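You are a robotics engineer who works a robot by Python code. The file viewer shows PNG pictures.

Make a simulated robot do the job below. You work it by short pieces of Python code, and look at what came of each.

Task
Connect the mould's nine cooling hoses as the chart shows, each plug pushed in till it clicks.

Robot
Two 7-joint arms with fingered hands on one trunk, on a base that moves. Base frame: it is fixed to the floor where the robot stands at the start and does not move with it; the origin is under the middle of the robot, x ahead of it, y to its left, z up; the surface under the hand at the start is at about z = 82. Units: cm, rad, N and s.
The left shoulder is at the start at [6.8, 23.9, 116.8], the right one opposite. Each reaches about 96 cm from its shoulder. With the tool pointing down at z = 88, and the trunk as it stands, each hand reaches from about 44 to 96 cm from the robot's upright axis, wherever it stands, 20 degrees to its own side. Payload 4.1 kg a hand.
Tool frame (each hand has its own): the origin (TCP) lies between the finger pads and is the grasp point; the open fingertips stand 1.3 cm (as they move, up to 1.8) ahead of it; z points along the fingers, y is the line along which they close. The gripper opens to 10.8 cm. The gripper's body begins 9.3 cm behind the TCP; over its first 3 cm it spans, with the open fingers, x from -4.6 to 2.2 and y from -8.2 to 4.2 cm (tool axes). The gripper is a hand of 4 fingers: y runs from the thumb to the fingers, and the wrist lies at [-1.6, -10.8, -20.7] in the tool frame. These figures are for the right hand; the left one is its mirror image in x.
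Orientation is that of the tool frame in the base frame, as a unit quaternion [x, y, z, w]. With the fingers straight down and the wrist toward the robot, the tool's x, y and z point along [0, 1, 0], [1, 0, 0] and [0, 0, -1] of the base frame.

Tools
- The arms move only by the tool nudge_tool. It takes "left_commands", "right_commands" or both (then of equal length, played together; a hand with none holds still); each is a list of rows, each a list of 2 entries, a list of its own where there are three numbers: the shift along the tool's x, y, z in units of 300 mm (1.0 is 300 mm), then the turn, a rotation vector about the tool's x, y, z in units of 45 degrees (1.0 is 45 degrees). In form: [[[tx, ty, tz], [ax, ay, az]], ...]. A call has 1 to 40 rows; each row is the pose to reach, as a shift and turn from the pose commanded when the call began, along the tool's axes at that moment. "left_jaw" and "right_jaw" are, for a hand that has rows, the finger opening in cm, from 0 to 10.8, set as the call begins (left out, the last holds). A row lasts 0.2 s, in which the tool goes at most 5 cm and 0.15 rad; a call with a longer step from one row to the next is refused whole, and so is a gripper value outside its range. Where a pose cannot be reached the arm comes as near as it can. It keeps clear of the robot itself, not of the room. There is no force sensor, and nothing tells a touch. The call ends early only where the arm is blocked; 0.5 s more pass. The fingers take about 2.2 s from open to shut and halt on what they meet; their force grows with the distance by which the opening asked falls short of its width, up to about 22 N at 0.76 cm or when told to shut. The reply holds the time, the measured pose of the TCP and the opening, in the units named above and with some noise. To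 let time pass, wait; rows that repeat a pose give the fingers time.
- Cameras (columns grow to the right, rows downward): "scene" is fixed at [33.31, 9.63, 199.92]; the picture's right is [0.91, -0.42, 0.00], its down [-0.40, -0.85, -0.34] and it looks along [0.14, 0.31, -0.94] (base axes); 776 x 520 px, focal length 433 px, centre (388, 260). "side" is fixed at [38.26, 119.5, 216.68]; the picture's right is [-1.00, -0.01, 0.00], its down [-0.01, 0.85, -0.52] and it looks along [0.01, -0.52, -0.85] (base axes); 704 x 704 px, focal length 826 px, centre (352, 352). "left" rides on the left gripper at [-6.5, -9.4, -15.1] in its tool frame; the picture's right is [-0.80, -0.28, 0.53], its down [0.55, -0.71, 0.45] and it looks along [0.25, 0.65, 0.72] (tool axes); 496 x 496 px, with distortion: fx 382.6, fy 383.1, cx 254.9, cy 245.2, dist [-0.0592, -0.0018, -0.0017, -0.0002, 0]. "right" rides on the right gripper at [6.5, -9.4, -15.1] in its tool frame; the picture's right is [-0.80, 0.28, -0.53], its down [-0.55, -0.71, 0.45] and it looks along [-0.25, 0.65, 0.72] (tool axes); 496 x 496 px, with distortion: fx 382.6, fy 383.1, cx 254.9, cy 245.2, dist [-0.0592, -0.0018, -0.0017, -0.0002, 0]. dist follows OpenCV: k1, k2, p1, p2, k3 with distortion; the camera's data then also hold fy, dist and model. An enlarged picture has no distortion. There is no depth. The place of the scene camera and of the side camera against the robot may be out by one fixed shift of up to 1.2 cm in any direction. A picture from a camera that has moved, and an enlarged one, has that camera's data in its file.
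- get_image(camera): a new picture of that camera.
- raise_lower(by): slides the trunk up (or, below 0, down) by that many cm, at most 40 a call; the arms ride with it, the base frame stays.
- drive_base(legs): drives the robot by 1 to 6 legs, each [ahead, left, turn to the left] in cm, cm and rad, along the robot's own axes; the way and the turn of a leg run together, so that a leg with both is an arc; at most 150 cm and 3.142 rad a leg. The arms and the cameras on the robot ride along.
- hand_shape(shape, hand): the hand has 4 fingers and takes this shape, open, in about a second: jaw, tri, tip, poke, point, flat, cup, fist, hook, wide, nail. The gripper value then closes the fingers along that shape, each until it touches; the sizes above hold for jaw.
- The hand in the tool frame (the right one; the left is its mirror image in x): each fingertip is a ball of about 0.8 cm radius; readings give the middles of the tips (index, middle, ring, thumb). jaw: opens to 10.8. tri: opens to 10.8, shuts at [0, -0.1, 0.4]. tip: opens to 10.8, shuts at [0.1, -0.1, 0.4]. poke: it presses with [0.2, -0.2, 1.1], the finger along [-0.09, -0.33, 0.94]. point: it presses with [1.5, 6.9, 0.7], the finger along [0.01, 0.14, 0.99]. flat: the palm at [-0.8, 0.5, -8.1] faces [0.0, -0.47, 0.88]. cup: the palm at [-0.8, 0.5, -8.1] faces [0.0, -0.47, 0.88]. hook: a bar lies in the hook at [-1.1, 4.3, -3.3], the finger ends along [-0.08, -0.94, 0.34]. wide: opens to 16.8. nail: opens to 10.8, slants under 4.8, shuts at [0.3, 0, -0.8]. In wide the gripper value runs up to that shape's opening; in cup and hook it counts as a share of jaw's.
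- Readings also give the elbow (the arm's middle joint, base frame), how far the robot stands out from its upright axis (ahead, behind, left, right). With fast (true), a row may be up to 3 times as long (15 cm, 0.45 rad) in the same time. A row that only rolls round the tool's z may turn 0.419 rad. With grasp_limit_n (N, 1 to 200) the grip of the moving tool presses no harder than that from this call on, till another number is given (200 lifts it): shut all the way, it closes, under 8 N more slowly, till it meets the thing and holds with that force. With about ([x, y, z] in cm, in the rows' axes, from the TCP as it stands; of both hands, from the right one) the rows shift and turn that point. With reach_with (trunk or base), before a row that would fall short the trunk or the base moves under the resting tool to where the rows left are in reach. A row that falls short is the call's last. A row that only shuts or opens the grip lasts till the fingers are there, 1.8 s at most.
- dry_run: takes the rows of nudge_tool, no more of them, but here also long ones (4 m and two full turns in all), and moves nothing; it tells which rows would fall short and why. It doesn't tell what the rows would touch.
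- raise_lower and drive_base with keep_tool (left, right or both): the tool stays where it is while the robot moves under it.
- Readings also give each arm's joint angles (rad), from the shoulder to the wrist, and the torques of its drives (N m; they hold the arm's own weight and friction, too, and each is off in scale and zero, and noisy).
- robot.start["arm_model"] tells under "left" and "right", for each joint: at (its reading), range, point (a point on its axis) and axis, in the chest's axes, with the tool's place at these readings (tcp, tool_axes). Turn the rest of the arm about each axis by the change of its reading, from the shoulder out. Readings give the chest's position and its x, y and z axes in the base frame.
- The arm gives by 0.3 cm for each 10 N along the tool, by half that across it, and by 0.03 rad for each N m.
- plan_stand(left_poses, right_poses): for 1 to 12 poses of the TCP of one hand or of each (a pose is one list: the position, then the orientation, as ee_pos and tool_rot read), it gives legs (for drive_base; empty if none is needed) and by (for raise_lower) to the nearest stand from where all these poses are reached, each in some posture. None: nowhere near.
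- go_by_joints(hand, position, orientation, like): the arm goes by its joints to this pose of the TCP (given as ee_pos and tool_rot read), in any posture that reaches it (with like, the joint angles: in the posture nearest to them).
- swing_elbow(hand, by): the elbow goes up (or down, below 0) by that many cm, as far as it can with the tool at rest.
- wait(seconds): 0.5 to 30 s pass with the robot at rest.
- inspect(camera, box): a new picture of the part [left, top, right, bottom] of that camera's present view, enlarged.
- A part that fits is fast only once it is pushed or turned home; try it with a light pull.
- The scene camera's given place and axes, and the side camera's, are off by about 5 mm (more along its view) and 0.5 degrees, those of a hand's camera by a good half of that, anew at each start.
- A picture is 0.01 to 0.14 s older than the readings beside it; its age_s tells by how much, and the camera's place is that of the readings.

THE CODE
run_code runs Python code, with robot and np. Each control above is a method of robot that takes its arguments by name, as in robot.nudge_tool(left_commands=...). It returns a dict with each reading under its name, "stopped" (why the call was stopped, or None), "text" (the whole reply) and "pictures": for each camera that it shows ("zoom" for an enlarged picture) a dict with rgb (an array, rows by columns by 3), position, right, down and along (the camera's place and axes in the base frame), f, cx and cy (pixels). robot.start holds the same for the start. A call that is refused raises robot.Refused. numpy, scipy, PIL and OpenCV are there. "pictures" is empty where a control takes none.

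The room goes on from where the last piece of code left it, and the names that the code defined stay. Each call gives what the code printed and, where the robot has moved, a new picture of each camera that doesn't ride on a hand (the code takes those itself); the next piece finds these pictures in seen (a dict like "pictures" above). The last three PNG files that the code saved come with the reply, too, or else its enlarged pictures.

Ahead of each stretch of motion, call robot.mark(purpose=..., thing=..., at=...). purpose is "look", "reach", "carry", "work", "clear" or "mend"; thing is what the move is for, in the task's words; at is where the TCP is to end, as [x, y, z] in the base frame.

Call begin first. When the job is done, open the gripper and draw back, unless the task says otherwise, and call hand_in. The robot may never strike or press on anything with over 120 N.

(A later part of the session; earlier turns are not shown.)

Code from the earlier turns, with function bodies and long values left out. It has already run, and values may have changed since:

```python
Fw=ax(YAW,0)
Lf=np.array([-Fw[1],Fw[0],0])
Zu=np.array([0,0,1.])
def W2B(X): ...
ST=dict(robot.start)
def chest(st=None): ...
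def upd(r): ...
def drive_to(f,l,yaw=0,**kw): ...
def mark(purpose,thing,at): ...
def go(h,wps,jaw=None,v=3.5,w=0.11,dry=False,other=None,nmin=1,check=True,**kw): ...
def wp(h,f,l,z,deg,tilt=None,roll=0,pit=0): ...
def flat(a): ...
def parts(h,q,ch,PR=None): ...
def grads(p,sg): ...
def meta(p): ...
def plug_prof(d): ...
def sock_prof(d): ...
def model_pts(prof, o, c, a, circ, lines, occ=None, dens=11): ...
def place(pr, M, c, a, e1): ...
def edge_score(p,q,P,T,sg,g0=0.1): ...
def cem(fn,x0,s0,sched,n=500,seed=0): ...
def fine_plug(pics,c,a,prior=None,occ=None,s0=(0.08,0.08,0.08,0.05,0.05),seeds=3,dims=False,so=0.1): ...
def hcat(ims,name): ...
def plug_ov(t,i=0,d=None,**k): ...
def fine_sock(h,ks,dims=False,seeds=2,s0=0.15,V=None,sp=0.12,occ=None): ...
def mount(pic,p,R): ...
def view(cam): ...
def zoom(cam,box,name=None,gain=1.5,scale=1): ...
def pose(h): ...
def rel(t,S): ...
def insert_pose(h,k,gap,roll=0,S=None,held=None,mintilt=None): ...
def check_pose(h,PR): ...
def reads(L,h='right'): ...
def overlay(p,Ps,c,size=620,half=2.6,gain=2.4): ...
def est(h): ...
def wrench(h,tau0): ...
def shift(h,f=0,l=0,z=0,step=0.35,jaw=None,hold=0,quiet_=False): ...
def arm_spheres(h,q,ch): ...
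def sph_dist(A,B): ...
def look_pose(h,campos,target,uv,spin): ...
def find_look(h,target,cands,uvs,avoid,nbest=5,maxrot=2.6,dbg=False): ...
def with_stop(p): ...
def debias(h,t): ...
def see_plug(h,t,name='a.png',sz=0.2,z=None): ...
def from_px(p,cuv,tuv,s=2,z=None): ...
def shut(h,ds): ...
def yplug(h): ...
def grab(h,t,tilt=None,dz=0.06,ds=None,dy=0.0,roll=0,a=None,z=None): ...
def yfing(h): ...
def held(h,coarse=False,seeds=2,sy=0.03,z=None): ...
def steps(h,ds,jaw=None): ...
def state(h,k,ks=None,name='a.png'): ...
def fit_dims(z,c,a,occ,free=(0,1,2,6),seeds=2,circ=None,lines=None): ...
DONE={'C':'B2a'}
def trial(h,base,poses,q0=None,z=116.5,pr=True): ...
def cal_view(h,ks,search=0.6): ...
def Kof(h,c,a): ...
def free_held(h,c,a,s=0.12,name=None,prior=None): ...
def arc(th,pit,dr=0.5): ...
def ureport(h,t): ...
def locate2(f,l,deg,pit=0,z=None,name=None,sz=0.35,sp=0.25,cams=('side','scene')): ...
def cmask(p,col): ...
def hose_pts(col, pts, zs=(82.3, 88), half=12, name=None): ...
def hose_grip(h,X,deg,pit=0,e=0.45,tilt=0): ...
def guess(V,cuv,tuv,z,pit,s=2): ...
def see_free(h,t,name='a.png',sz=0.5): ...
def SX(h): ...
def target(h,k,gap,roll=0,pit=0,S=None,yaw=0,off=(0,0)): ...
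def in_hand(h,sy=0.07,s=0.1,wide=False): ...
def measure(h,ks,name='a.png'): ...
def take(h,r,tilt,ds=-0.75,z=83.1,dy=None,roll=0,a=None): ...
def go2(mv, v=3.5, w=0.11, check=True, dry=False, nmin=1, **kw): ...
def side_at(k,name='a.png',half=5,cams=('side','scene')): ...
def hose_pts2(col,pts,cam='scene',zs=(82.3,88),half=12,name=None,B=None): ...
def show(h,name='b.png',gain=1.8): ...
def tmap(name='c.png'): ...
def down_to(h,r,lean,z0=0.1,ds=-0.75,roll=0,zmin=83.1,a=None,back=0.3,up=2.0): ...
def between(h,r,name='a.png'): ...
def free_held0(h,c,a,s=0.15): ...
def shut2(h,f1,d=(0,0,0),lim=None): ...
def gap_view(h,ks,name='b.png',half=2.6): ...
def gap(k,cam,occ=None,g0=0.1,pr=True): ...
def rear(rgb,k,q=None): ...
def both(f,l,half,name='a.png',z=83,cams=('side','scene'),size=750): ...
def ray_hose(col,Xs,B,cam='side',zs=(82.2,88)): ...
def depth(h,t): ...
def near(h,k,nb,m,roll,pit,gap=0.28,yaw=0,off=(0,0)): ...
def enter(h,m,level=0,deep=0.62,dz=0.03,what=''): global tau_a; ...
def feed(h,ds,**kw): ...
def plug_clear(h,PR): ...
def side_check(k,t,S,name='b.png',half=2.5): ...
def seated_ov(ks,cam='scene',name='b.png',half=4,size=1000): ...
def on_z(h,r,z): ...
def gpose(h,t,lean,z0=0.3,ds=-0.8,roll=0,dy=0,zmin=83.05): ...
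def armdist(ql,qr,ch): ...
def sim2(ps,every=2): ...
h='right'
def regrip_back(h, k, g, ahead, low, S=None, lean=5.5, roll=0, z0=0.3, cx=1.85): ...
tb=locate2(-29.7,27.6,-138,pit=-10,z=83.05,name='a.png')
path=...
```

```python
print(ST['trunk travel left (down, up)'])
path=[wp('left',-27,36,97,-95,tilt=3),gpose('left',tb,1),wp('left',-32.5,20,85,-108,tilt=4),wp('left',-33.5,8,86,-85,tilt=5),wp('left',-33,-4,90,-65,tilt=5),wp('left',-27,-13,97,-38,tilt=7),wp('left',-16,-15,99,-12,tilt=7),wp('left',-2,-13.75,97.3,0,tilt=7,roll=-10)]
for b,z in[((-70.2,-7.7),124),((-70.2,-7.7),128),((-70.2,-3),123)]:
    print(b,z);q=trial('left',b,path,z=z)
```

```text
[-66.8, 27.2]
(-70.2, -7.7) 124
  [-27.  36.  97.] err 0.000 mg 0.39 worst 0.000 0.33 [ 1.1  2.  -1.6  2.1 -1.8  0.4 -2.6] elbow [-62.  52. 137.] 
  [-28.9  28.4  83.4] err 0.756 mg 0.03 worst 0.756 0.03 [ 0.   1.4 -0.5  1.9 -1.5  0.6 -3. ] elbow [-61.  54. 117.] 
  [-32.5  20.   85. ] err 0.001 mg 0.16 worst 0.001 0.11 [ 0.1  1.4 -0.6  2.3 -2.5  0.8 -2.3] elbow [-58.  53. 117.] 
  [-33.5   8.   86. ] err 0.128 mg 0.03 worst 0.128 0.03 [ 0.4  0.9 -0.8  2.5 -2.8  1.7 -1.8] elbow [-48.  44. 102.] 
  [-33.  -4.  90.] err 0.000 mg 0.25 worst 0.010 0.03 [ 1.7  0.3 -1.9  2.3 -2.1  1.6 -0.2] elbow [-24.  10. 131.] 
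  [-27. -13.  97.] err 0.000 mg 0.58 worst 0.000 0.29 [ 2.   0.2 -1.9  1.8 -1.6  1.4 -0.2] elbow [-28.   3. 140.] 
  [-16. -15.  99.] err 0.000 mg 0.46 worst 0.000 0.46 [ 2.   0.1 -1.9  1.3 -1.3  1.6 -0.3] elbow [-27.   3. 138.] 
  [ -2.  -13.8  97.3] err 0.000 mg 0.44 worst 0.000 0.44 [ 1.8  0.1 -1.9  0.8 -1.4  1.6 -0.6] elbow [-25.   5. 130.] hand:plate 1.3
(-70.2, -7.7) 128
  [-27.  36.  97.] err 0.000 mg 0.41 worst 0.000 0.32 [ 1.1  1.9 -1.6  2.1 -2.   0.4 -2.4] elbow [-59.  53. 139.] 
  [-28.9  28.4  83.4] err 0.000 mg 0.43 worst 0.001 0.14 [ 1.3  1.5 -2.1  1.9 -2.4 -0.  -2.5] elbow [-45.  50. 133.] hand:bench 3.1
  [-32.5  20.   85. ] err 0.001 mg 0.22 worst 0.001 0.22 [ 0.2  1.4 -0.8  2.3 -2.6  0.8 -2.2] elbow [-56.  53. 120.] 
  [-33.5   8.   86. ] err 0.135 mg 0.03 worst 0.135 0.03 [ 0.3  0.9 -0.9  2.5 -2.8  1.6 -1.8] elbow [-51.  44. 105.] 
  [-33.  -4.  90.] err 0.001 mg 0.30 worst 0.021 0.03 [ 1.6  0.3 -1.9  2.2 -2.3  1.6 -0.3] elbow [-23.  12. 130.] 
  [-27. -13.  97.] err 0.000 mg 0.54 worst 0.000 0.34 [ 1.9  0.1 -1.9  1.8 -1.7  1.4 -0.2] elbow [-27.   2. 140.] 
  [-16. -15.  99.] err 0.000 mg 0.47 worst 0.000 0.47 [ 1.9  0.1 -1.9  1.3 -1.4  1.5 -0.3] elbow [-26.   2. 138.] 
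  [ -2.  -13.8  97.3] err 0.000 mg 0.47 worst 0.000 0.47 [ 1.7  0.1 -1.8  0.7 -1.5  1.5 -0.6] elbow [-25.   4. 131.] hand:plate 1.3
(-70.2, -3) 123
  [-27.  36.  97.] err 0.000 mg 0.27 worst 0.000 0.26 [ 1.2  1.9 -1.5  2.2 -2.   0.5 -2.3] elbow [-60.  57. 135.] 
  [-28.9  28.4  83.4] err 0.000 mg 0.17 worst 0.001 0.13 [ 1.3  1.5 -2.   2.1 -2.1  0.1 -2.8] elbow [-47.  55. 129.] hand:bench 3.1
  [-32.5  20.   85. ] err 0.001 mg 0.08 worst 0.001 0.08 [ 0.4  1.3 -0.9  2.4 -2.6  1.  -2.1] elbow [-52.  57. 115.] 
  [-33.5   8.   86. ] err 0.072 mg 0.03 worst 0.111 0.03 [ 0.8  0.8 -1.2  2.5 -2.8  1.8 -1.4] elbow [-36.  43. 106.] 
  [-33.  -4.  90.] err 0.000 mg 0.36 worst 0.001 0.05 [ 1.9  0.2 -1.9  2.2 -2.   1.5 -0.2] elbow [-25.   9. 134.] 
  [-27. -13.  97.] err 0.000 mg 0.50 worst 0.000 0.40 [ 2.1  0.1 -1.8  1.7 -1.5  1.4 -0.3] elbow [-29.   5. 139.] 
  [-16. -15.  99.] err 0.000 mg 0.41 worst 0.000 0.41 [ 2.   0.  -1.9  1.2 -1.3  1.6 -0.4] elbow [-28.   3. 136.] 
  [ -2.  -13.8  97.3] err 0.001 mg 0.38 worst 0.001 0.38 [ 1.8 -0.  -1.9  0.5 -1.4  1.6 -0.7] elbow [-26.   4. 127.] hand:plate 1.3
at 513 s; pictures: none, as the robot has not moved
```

```python
path=[wp('left',-27,36,97,-95,tilt=3),gpose('left',tb,1),wp('left',-32.5,20,85,-108,tilt=4,roll=-12),wp('left',-33.5,8,86,-80,tilt=5,roll=-18),wp('left',-33,-4,90,-60,tilt=5,roll=-14),wp('left',-27,-13,97,-35,tilt=7,roll=-10),wp('left',-16,-15,99,-12,tilt=7,roll=-10),wp('left',-2,-13.75,97.3,0,tilt=7,roll=-10)]
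for b,z in[((-70.2,-1.5),122),((-69,0),122)]:
    print(b,z);q=trial('left',b,path,z=z)
print(ST['stands out'])
print('right at D');q=trial('right',(-70.2,-1.5),[wp('right',-15,-30,103,10,tilt=7),wp('right',-2,-34,101.3,0,tilt=7)],z=122)
print('left at A, 1, K1');q=trial('left',(-70.2,-1.5),[wp('left',-21,42,83.3,-5,tilt=7),wp('left',-15,34,103,0,tilt=7),wp('left',-2,34,101.3,0,tilt=7),wp('left',-2,13.75,97.3,0,tilt=7,roll=-10)],z=122)
```

```text
(-70.2, -1.5) 122
  [-27.  36.  97.] err 0.000 mg 0.24 worst 0.000 0.23 [ 1.2  1.9 -1.5  2.3 -2.   0.6 -2.2] elbow [-59.  59. 134.] 
  [-28.9  28.4  83.4] err 0.000 mg 0.17 worst 0.001 0.17 [ 1.2  1.5 -1.9  2.1 -2.1  0.2 -2.8] elbow [-48.  57. 128.] hand:bench 3.1
  [-32.5  20.   85. ] err 0.001 mg 0.15 worst 0.001 0.15 [ 0.9  1.3 -1.3  2.4 -2.3  1.  -2. ] elbow [-44.  55. 119.] 
  [-33.5   8.   86. ] err 0.001 mg 0.19 worst 0.001 0.13 [ 1.2  0.8 -1.4  2.3 -2.3  1.5 -1.2] elbow [-30.  42. 116.] 
  [-33.  -4.  90.] err 0.000 mg 0.41 worst 0.001 0.20 [ 1.7  0.4 -1.8  2.1 -1.9  1.4 -0.4] elbow [-23.  19. 130.] 
  [-27. -13.  97.] err 0.000 mg 0.60 worst 0.000 0.44 [ 2.   0.2 -1.8  1.7 -1.5  1.4 -0.3] elbow [-27.  10. 138.] 
  [-16. -15.  99.] err 0.000 mg 0.51 worst 0.000 0.51 [ 2.   0.1 -1.8  1.2 -1.3  1.5 -0.4] elbow [-27.   8. 135.] 
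  [ -2.  -13.8  97.3] err 0.000 mg 0.34 worst 0.001 0.34 [ 1.8 -0.1 -1.8  0.4 -1.4  1.7 -0.7] elbow [-27.   4. 126.] hand:plate 1.3
(-69, 0) 122
  [-27.  36.  97.] err 0.001 mg 0.17 worst 0.001 0.17 [ 1.2  1.9 -1.5  2.3 -2.1  0.6 -2.2] elbow [-58.  60. 134.] 
  [-28.9  28.4  83.4] err 0.000 mg 0.28 worst 0.001 0.18 [ 1.   1.5 -1.7  2.2 -2.2  0.3 -2.7] elbow [-47.  59. 126.] hand:bench 3.1
  [-32.5  20.   85. ] err 0.001 mg 0.11 worst 0.001 0.11 [ 0.8  1.3 -1.2  2.4 -2.3  1.1 -2. ] elbow [-42.  57. 117.] 
  [-33.5   8.   86. ] err 0.001 mg 0.18 worst 0.001 0.10 [ 1.2  0.8 -1.5  2.3 -2.3  1.5 -1.1] elbow [-27.  41. 116.] 
  [-33.  -4.  90.] err 0.000 mg 0.42 worst 0.001 0.19 [ 1.8  0.3 -1.8  2.1 -1.9  1.4 -0.4] elbow [-23.  18. 131.] 
  [-27. -13.  97.] err 0.000 mg 0.55 worst 0.000 0.46 [ 2.   0.2 -1.8  1.7 -1.5  1.4 -0.3] elbow [-27.  10. 138.] 
  [-16. -15.  99.] err 0.000 mg 0.50 worst 0.000 0.50 [ 2.   0.1 -1.8  1.2 -1.3  1.5 -0.4] elbow [-26.   8. 135.] 
  [ -2.  -13.8  97.3] err 0.000 mg 0.32 worst 0.001 0.32 [ 1.8 -0.1 -1.9  0.4 -1.3  1.7 -0.7] elbow [-27.   4. 126.] hand:plate 1.3
[74.5, 28.9, 68.0, 30.9]
right at D
  [-15. -30. 103.] err 0.000 mg 0.47 worst 0.000 0.29 [ 1.9  1.1 -2.   1.9 -1.7  1.5 -0.6] elbow [-33. -46. 141.] 
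  [ -2.  -34.  101.3] err 0.000 mg 0.47 worst 0.000 0.46 [ 1.8  0.9 -1.9  1.4 -1.7  1.5 -0.8] elbow [-29. -43. 136.] hand:return 1.3
left at A, 1, K1
  [-21.   42.   83.3] err 0.000 mg 0.55 worst 0.000 0.33 [ 1.2  1.3 -1.7  1.9 -2.2  1.5 -0.5] elbow [-40.  53. 125.] hand:bench 3.2
  [-15.  34. 103.] err 0.000 mg 0.36 worst 0.000 0.36 [ 1.8  1.2 -1.8  1.9 -1.8  1.6 -0.6] elbow [-37.  48. 137.] 
  [ -2.   34.  101.3] err 0.000 mg 0.48 worst 0.000 0.38 [ 1.7  1.  -1.9  1.4 -1.7  1.5 -0.8] elbow [-30.  41. 135.] hand:supply 1.3
  [-2.  13.8 97.3] err 0.000 mg 0.52 worst 0.000 0.48 [ 1.7  0.7 -1.8  1.3 -1.6  1.5 -0.6] elbow [-25.  31. 132.] hand:plate 1.3
at 513 s; pictures: none, as the robot has not moved
```

```python
h='right';p,R=pose(h)
W=[(p+Zu*2.4-Fw*1.5,R),wp(h,-9,-14,103.5,4,tilt=8,roll=6),wp(h,-17,-32,103,12,tilt=7),wp(h,-20,-50,100,15,tilt=7)]
mark('clear','let go of the red hose plug in socket 5',W[-1][0])
go2({h:(W,2.8,2)},v=4.2,w=0.12)
G=gpose('left',tb,1)
mark('reach','first plug of the red hose 6-D',G[0])
drive_to(-70.2,-1.0);BASE=tuple(W2B(np.r_[ST['robot x, y, heading'][:2],0])[:2])
upd(robot.raise_lower(by=6.0));print(BASE,W2B(chest()[0]),W2B(pose('left')[0]),W2B(pose('right')[0]))
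h='left';aa=flat(tb['a']);PRE=(G[0]-aa*2.0+Zu*4.6,G[1])
W=[wp(h,-27.5,37,97,-100,tilt=3),PRE]
ps=go2({h:(W,2.7,0)},dry=True,v=3.8,w=0.12);sim2(ps,3)
side_at('5',name='a.png',half=4)
```

```text
right n=17 at [-20.133 -50.021  99.876] err [-0.133 -0.021 -0.124] rot [0.005 0.001 0.001] w 2.68
base [-69.703  -1.105   0.   ] 0.007692752871791275
(np.float64(-69.70319039265166), np.float64(-1.1047746789335977)) [-69.773  -1.23  122.08 ] [-25.799  50.705 111.076] [-20.163 -42.914 105.851]
16 rows: every row is in reach
left fingertips at the last pose, as now bent (base frame): [[23.7, 68.1, 87.6], [24.6, 69.8, 87.6], [22.9, 72.8, 93.9], [20.3, 71.1, 87.7]]
0  left [-25.9  50.1 110.5] e0.00 mg0.38 hand:('things2', 19.0) (62.5, 'wrist', 'wrist')
3  left [-26.7  45.7 106.4] e0.00 mg0.29 hand:('things2', 19.8) (61.7, 'wrist', 'wrist')
6  left [-27.3  41.2 101.7] e0.00 mg0.26 hand:('bench', 21.5) (60.8, 'cam', 'wrist')
9  left [-27.5  36.8  96.8] e0.00 mg0.28 hand:('bench', 16.6) (60.7, 'cam', 'wrist')
12  left [-27.5  32.6  91.6] e0.00 mg0.22 hand:('bench', 11.4) (60.8, 'wrist', 'wrist')
15  left [-27.5  29.8  88. ] e0.00 mg0.03 hand:('bench', 7.7) (59.6, 'hand', 'wrist')
at 520 s; pictures: scene, side, a.png
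```

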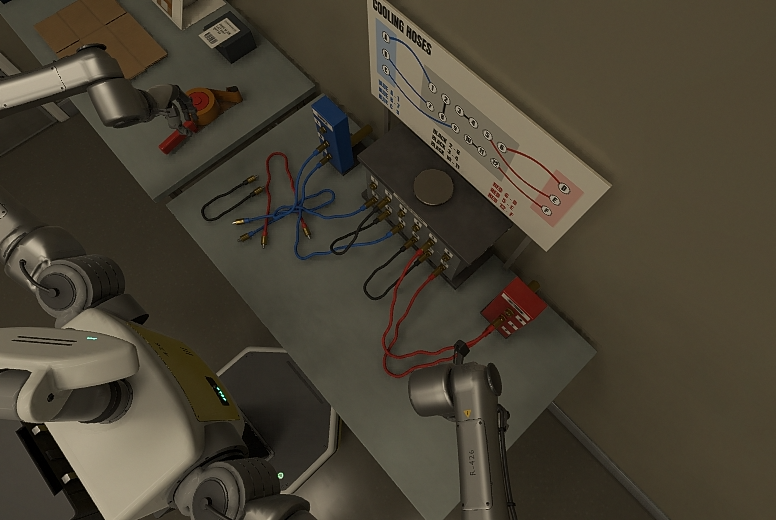

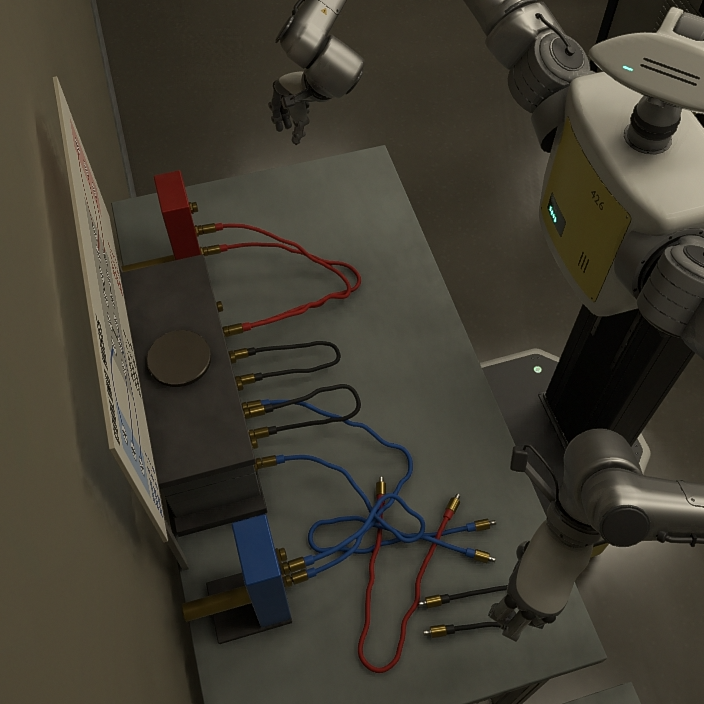

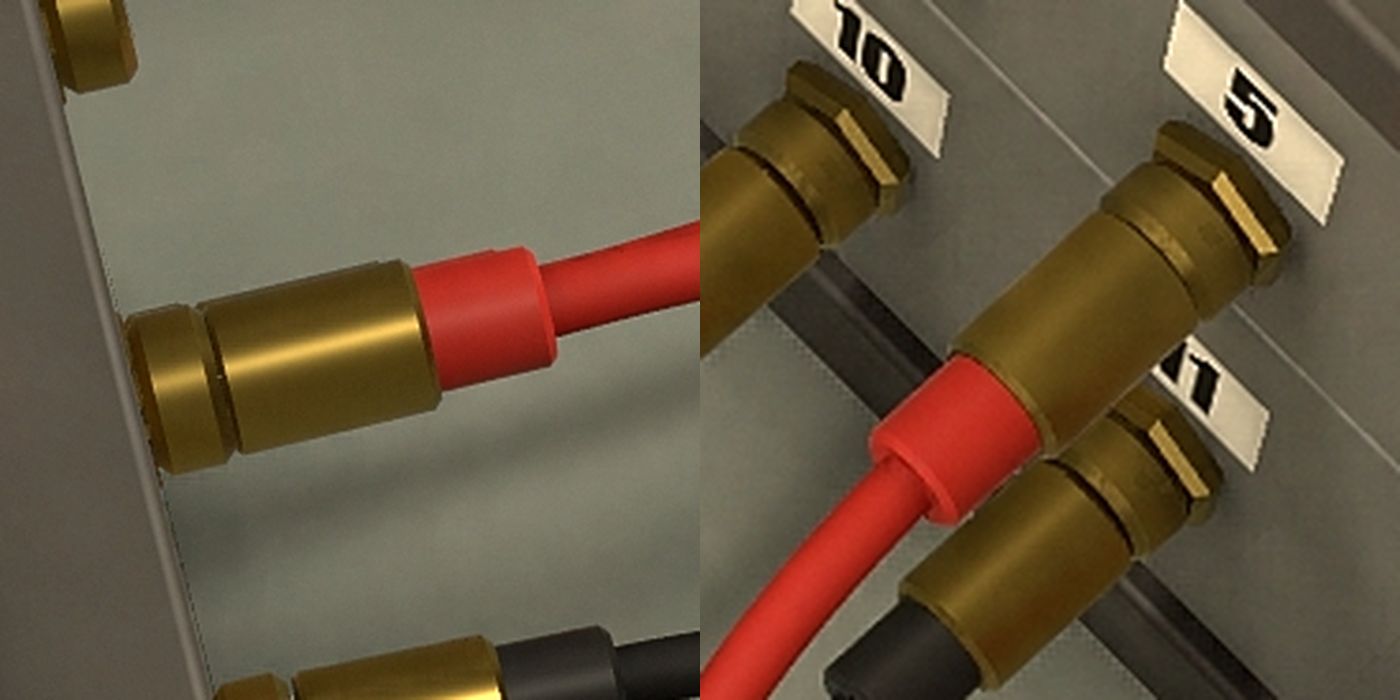

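```python
PRE=(G[0]-aa*0.8+Zu*4.4,G[1])
W=[wp(h,-30,37,97,-100,tilt=3),PRE]
go2({h:(W,2.7,0)},v=3.8,w=0.12)
print(np.round(ST['left_joint angles'],2));r=see_free(h,tb,sz=0.15);V=show(h)
```

```text
left n=16 at [-28.149  29.325  87.77 ] err [0.206 0.339 0.009] rot [-0.002  0.006  0.001] w 2.68
[ 1.66  1.54 -2.32  2.15 -2.    0.13 -2.78]
  seen q 0.76:  in tool: c [-1.594 -0.145  4.882] tilt 6.9 yaw -0.2 | bench [-29.456  28.22   82.925] hd -134.4 pitch -5.6
at 525 s; pictures: scene, side, a.png, b.png
```

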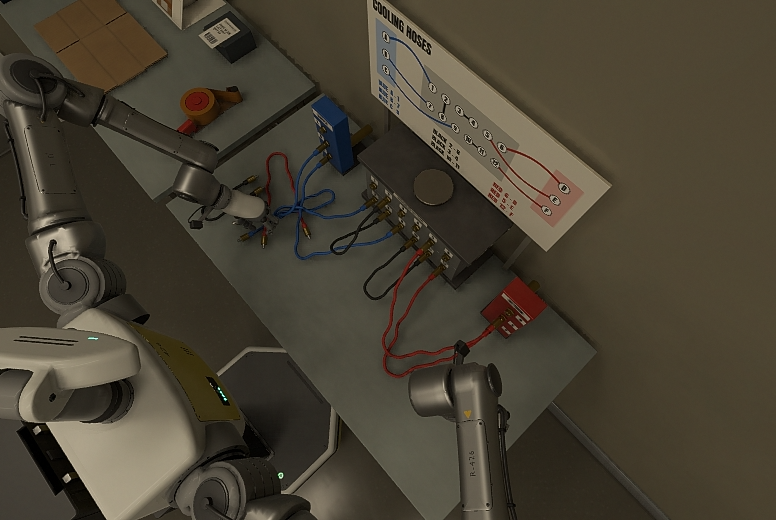

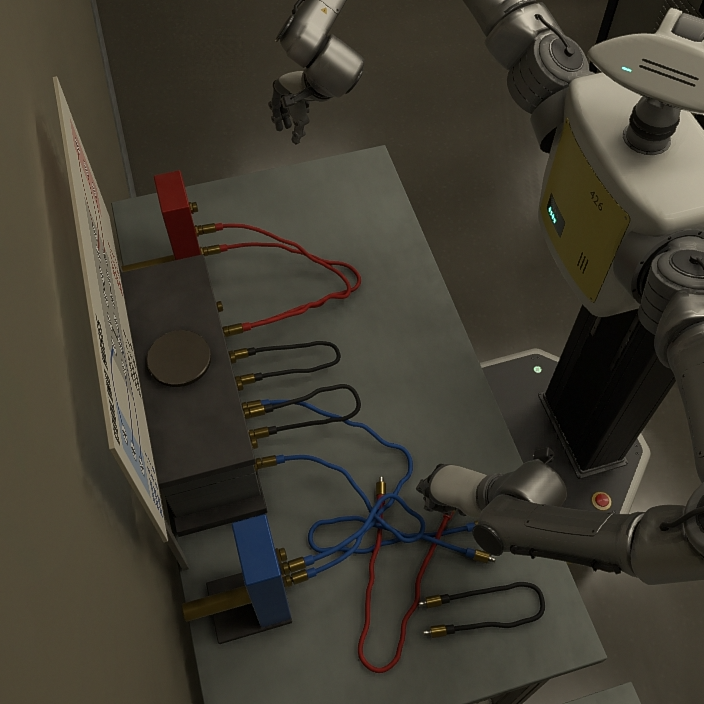

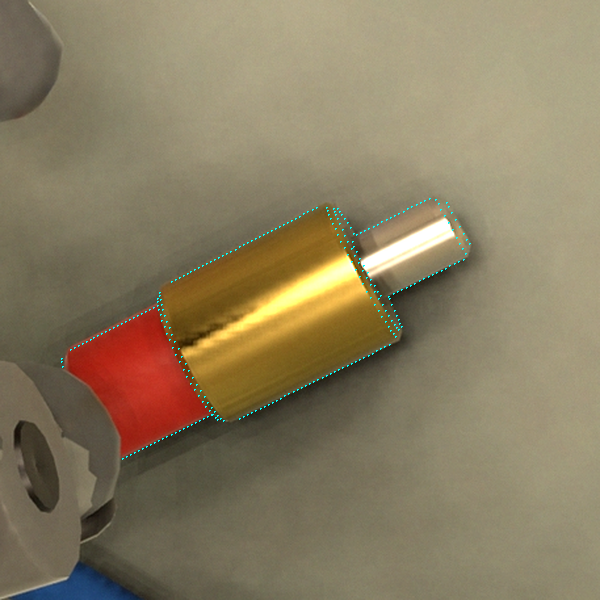

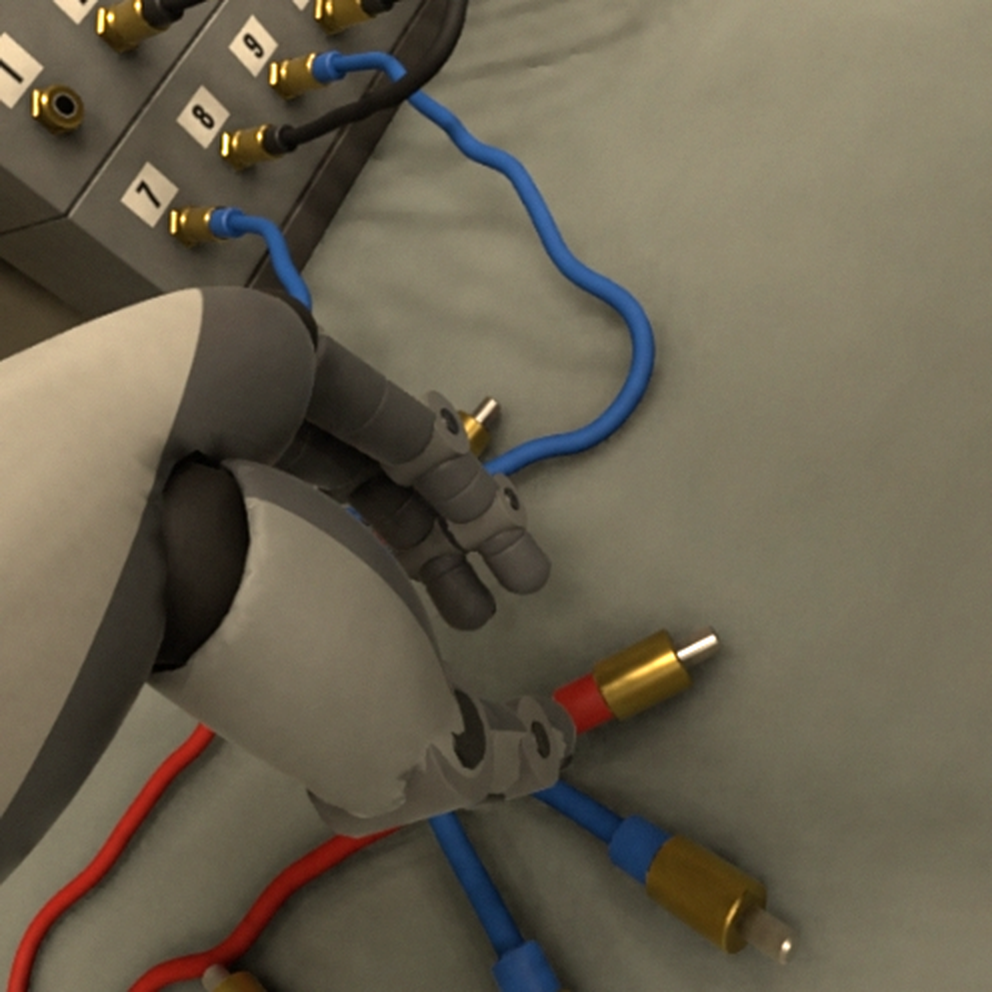

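```python
mark('reach','first plug of the red hose 6-D',gpose(h,r,1.5,ds=-0.75)[0])
f1=down_to(h,r,1.5,z0=0.27,ds=-0.78,zmin=83.05,back=0.2,up=1.8);print(np.round(ST['left_joint angles'],2))
```

```text
left n=5 at [-28.855  28.75   83.335] err [-0.019  0.041  0.064] rot [ 0.002 -0.001 -0.003] w 2.68
  force [-9.7 10.9 20.6]
  free q 0.78 w 2.68  in tool: c [-0.941 -0.051  0.344] tilt 6.9 yaw -0.2 | bench [-29.558  28.11   83.014] hd -134.8 pitch -5.5
  axis at the thumb (y,z) [-0.048  0.231] s -0.95 tips below the axis (index, middle, thumb) [0.07  0.299 0.019] tips y [ 2.14  2.09 -2.24]
[ 1.31  1.52 -1.98  2.13 -2.24  0.2  -2.62]
at 526 s; pictures: scene, side, a.png
```

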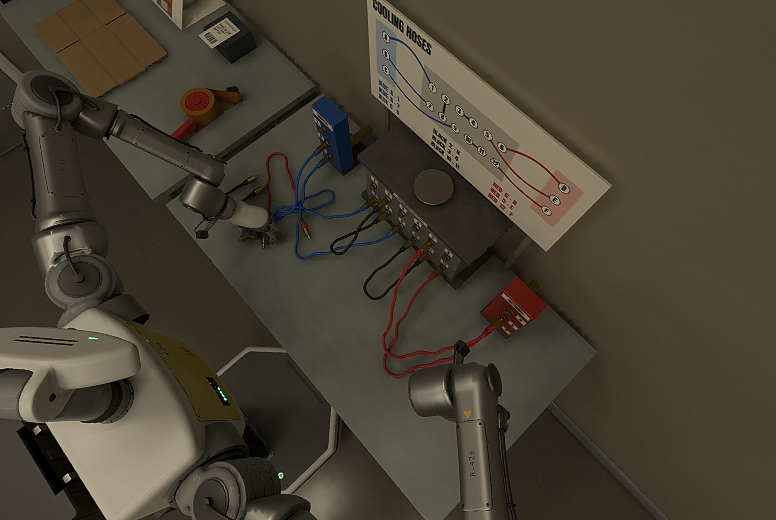

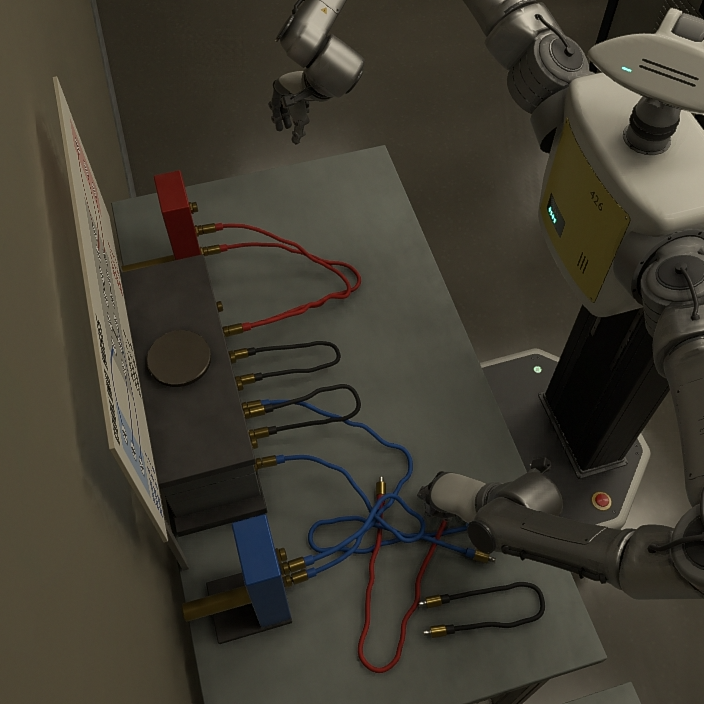

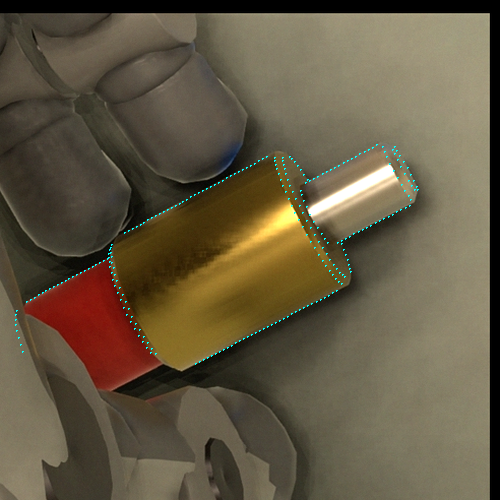

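```python
t=shut2(h,f1,d=(-0.15,0.03,0.03),lim=200)
W=[wp(h,-31.3,25.5,84.3,-128,tilt=3,roll=-3),wp(h,-34,19,85,-110,tilt=5,roll=-12)]
mark('carry','draw the red hose 6-D out of the tangle',W[-1][0])
go(h,W,v=2.2,w=0.11)
t=in_hand(h);depth(h,t);both(-21,30,22,name='b.png',size=900)
```

```text
shut: force [ 1.1  0.  -2.2] [[-0.94, 1.29, 0.5], [0.98, 1.05, 0.33], [2.75, -0.7, -6.49], [0.04, -1.46, 0.32]]
  t 527.8 held q 0.76 K 0.04 w 0.98  in tool: c [-0.798 -0.165  0.214] tilt 6.4 yaw 0.3 | bench [-29.601  28.107  83.129] hd -134.4 pitch -5.0
  tips below the axis [0.27  0.314 0.2  ]
left n=8 at [-33.951  18.979  85.007] err [ 0.049 -0.021  0.007] rot [-0.    -0.006  0.004] w 0.98
  t 529.9 held q 0.75 K 0.04 w 0.98  in tool: c [-0.772 -0.116  0.265] tilt 5.5 yaw -0.2 | bench [-34.363  18.285  84.838] hd -110.0 pitch -0.5
  tips below the axis [0.219 0.276 0.06 ] [[-0.94, 1.29, 0.5], [1.0, 1.21, 0.37], [0.0, -1.44, 0.25]]
at 530 s; pictures: scene, side, a.png, b.png
```

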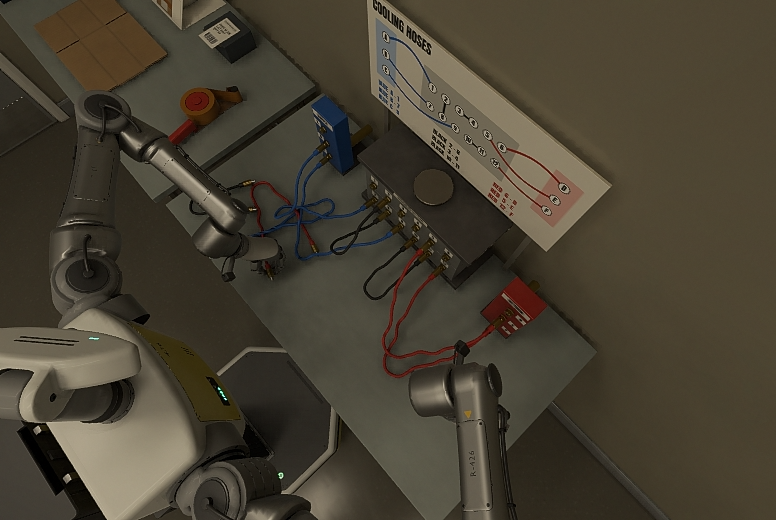

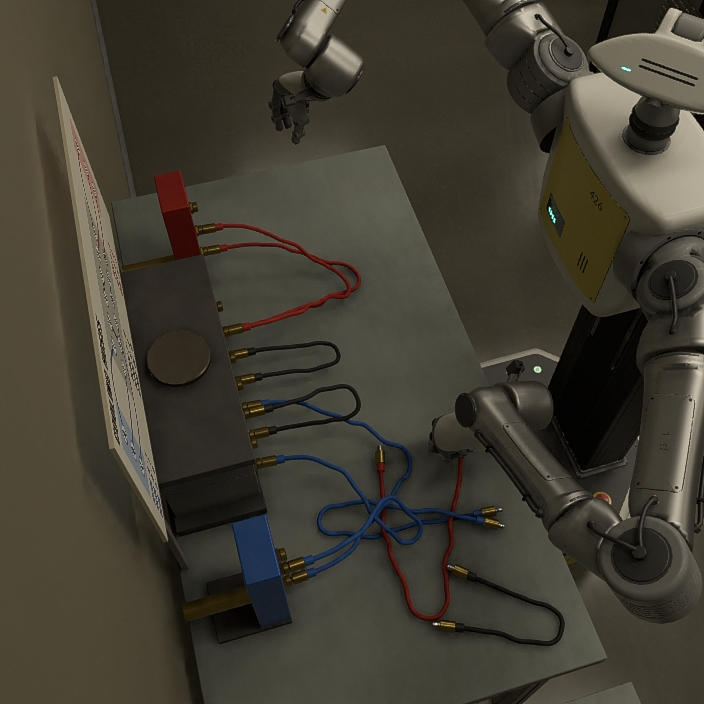

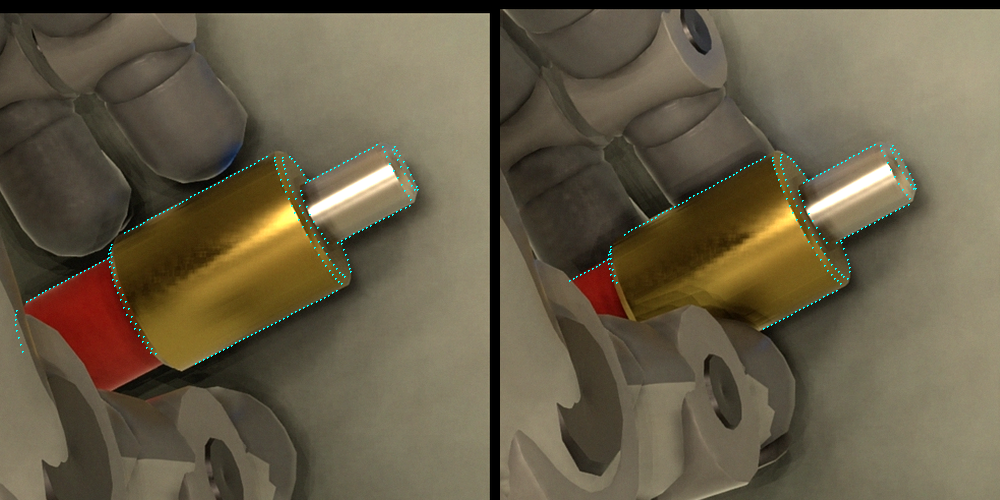

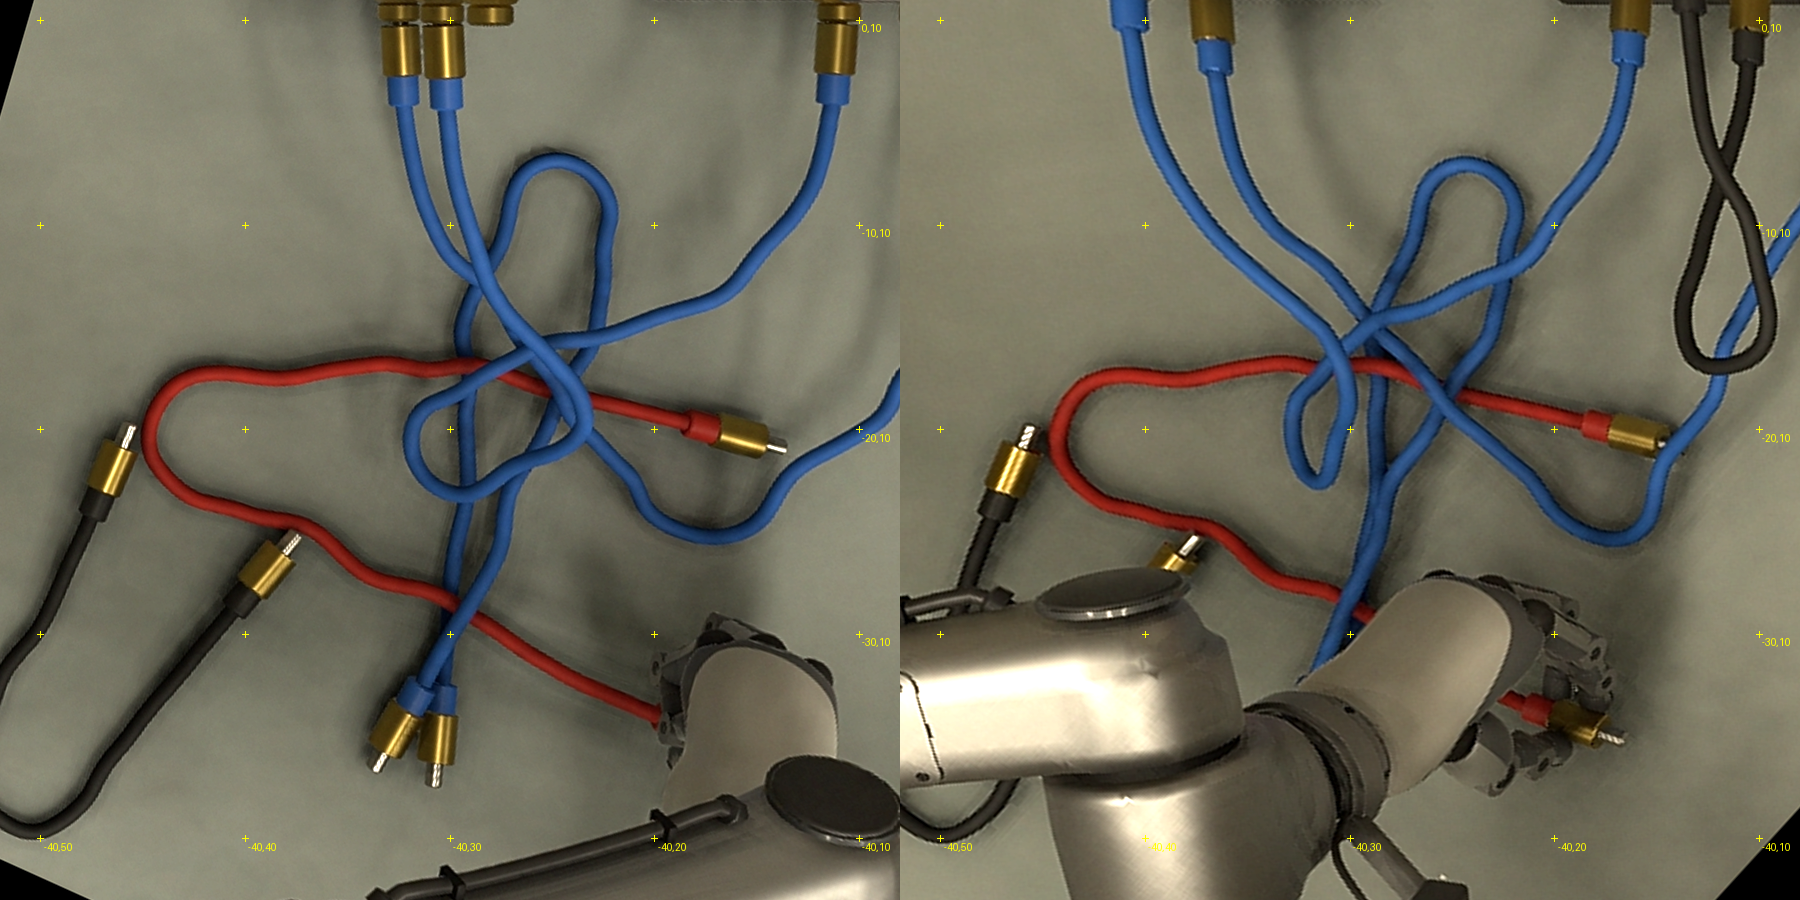

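```python
mark('carry','draw the red hose 6-D out of the tangle',pose(h)[0]-Lf*13)
drive_to(-70.7,-14);BASE=tuple(W2B(np.r_[ST['robot x, y, heading'][:2],0])[:2])
t=in_hand(h);depth(h,t);both(-22,20,22,name='b.png',size=900)
```

```text
base [-71.415 -14.473   0.   ] -0.0023072471282087337
  t 531.8 held q 0.75 K 0.02 w 0.88  in tool: c [-0.82  -0.173  0.281] tilt 5.0 yaw -1.2 | bench [-35.375   5.064  84.813] hd -111.2 pitch 0.2
  tips below the axis [0.19  0.276 0.122] [[-0.93, 1.26, 0.48], [0.87, 1.22, 0.41], [0.02, -1.49, 0.33]]
at 532 s; pictures: scene, side, b.png
```

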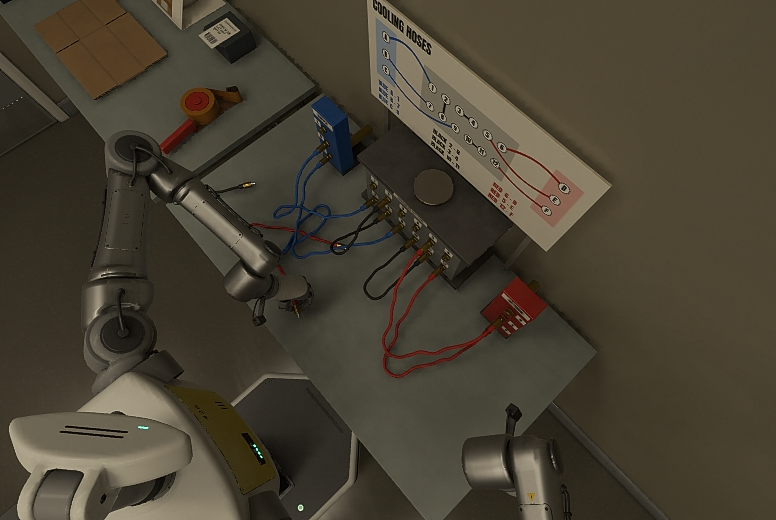

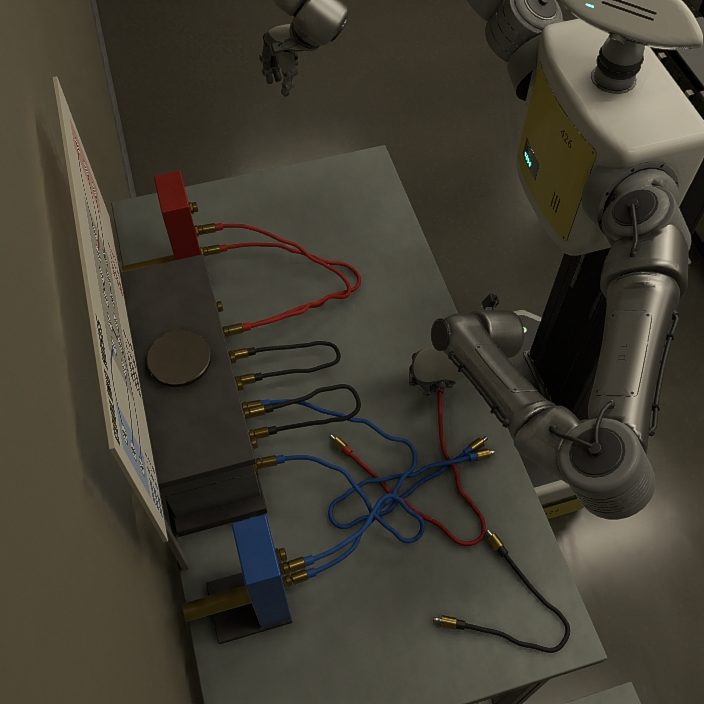

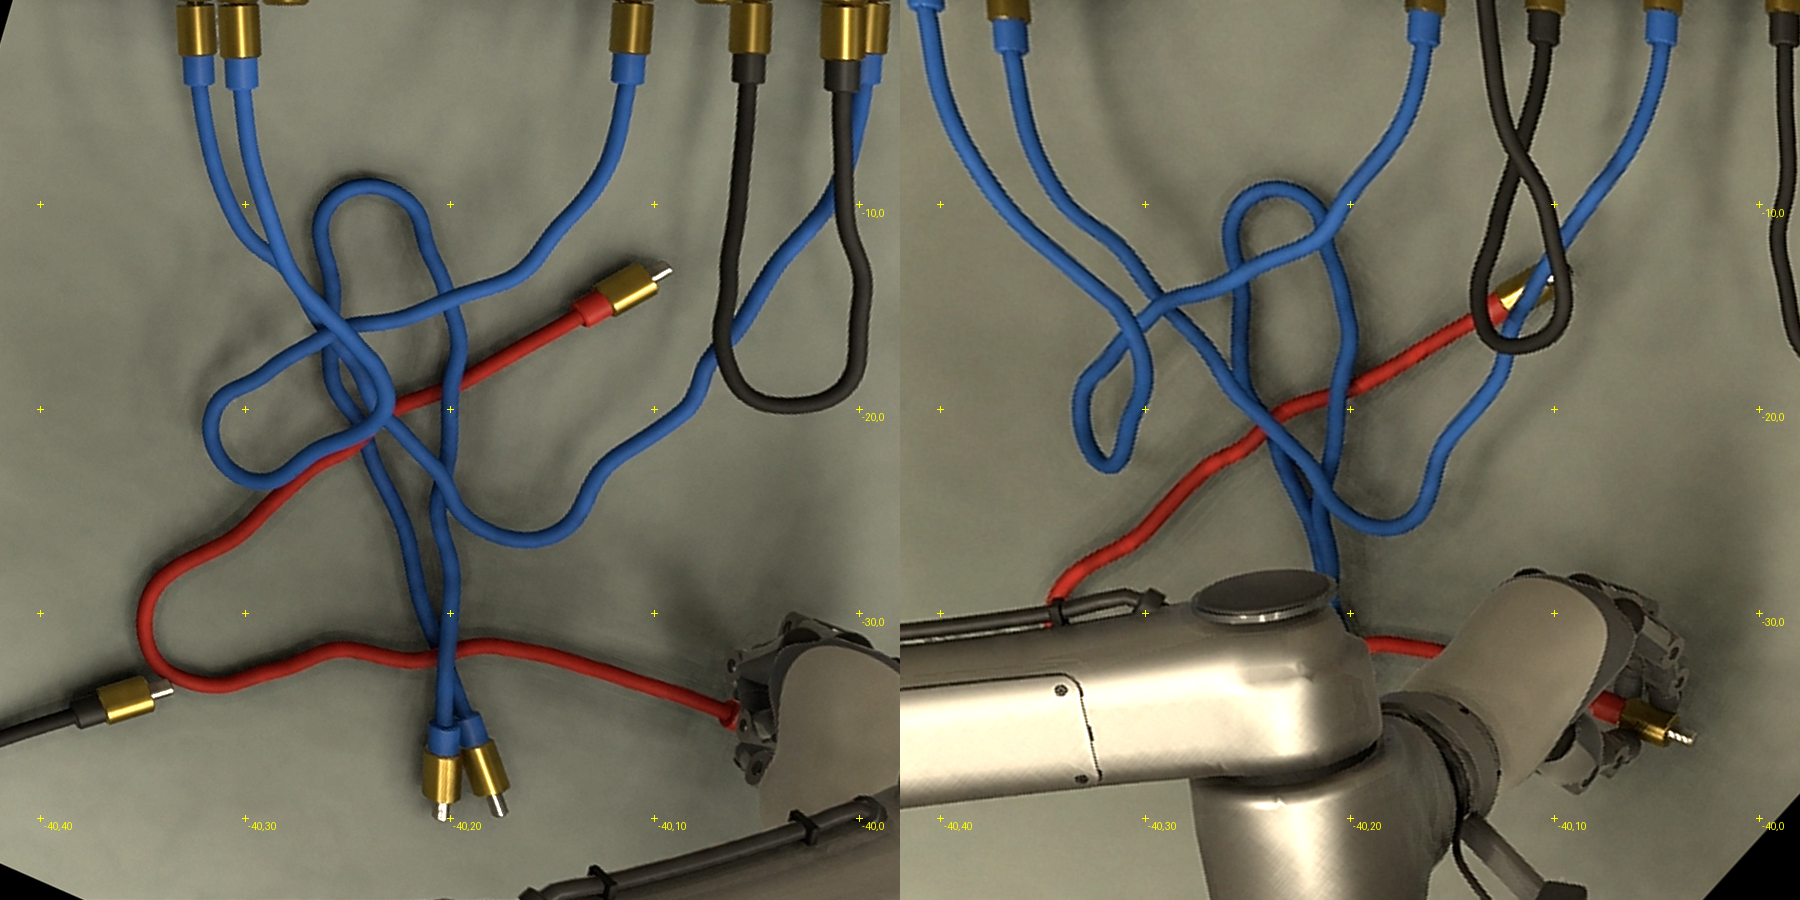

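```python
mark('carry','draw the red hose 6-D out of the tangle',pose(h)[0]-Lf*10+Fw*1.5)
drive_to(-69.8,-23.5);BASE=tuple(W2B(np.r_[ST['robot x, y, heading'][:2],0])[:2])
t=in_hand(h);depth(h,t);both(-22,14,22,name='b.png',size=900);tmap()
```

```text
base [-69.16  -22.858   0.   ] 0.0016927528717912699
  t 533.7 held q 0.76 K 0.02 w 0.90  in tool: c [-0.833 -0.181  0.234] tilt 5.0 yaw -1.0 | bench [-33.745  -3.615  84.817] hd -111.0 pitch 0.2
  tips below the axis [0.278 0.326 0.171] [[-0.92, 1.24, 0.52], [0.87, 1.22, 0.41], [0.02, -1.49, 0.33]]
at 534 s; pictures: scene, side, b.png, c.png
```

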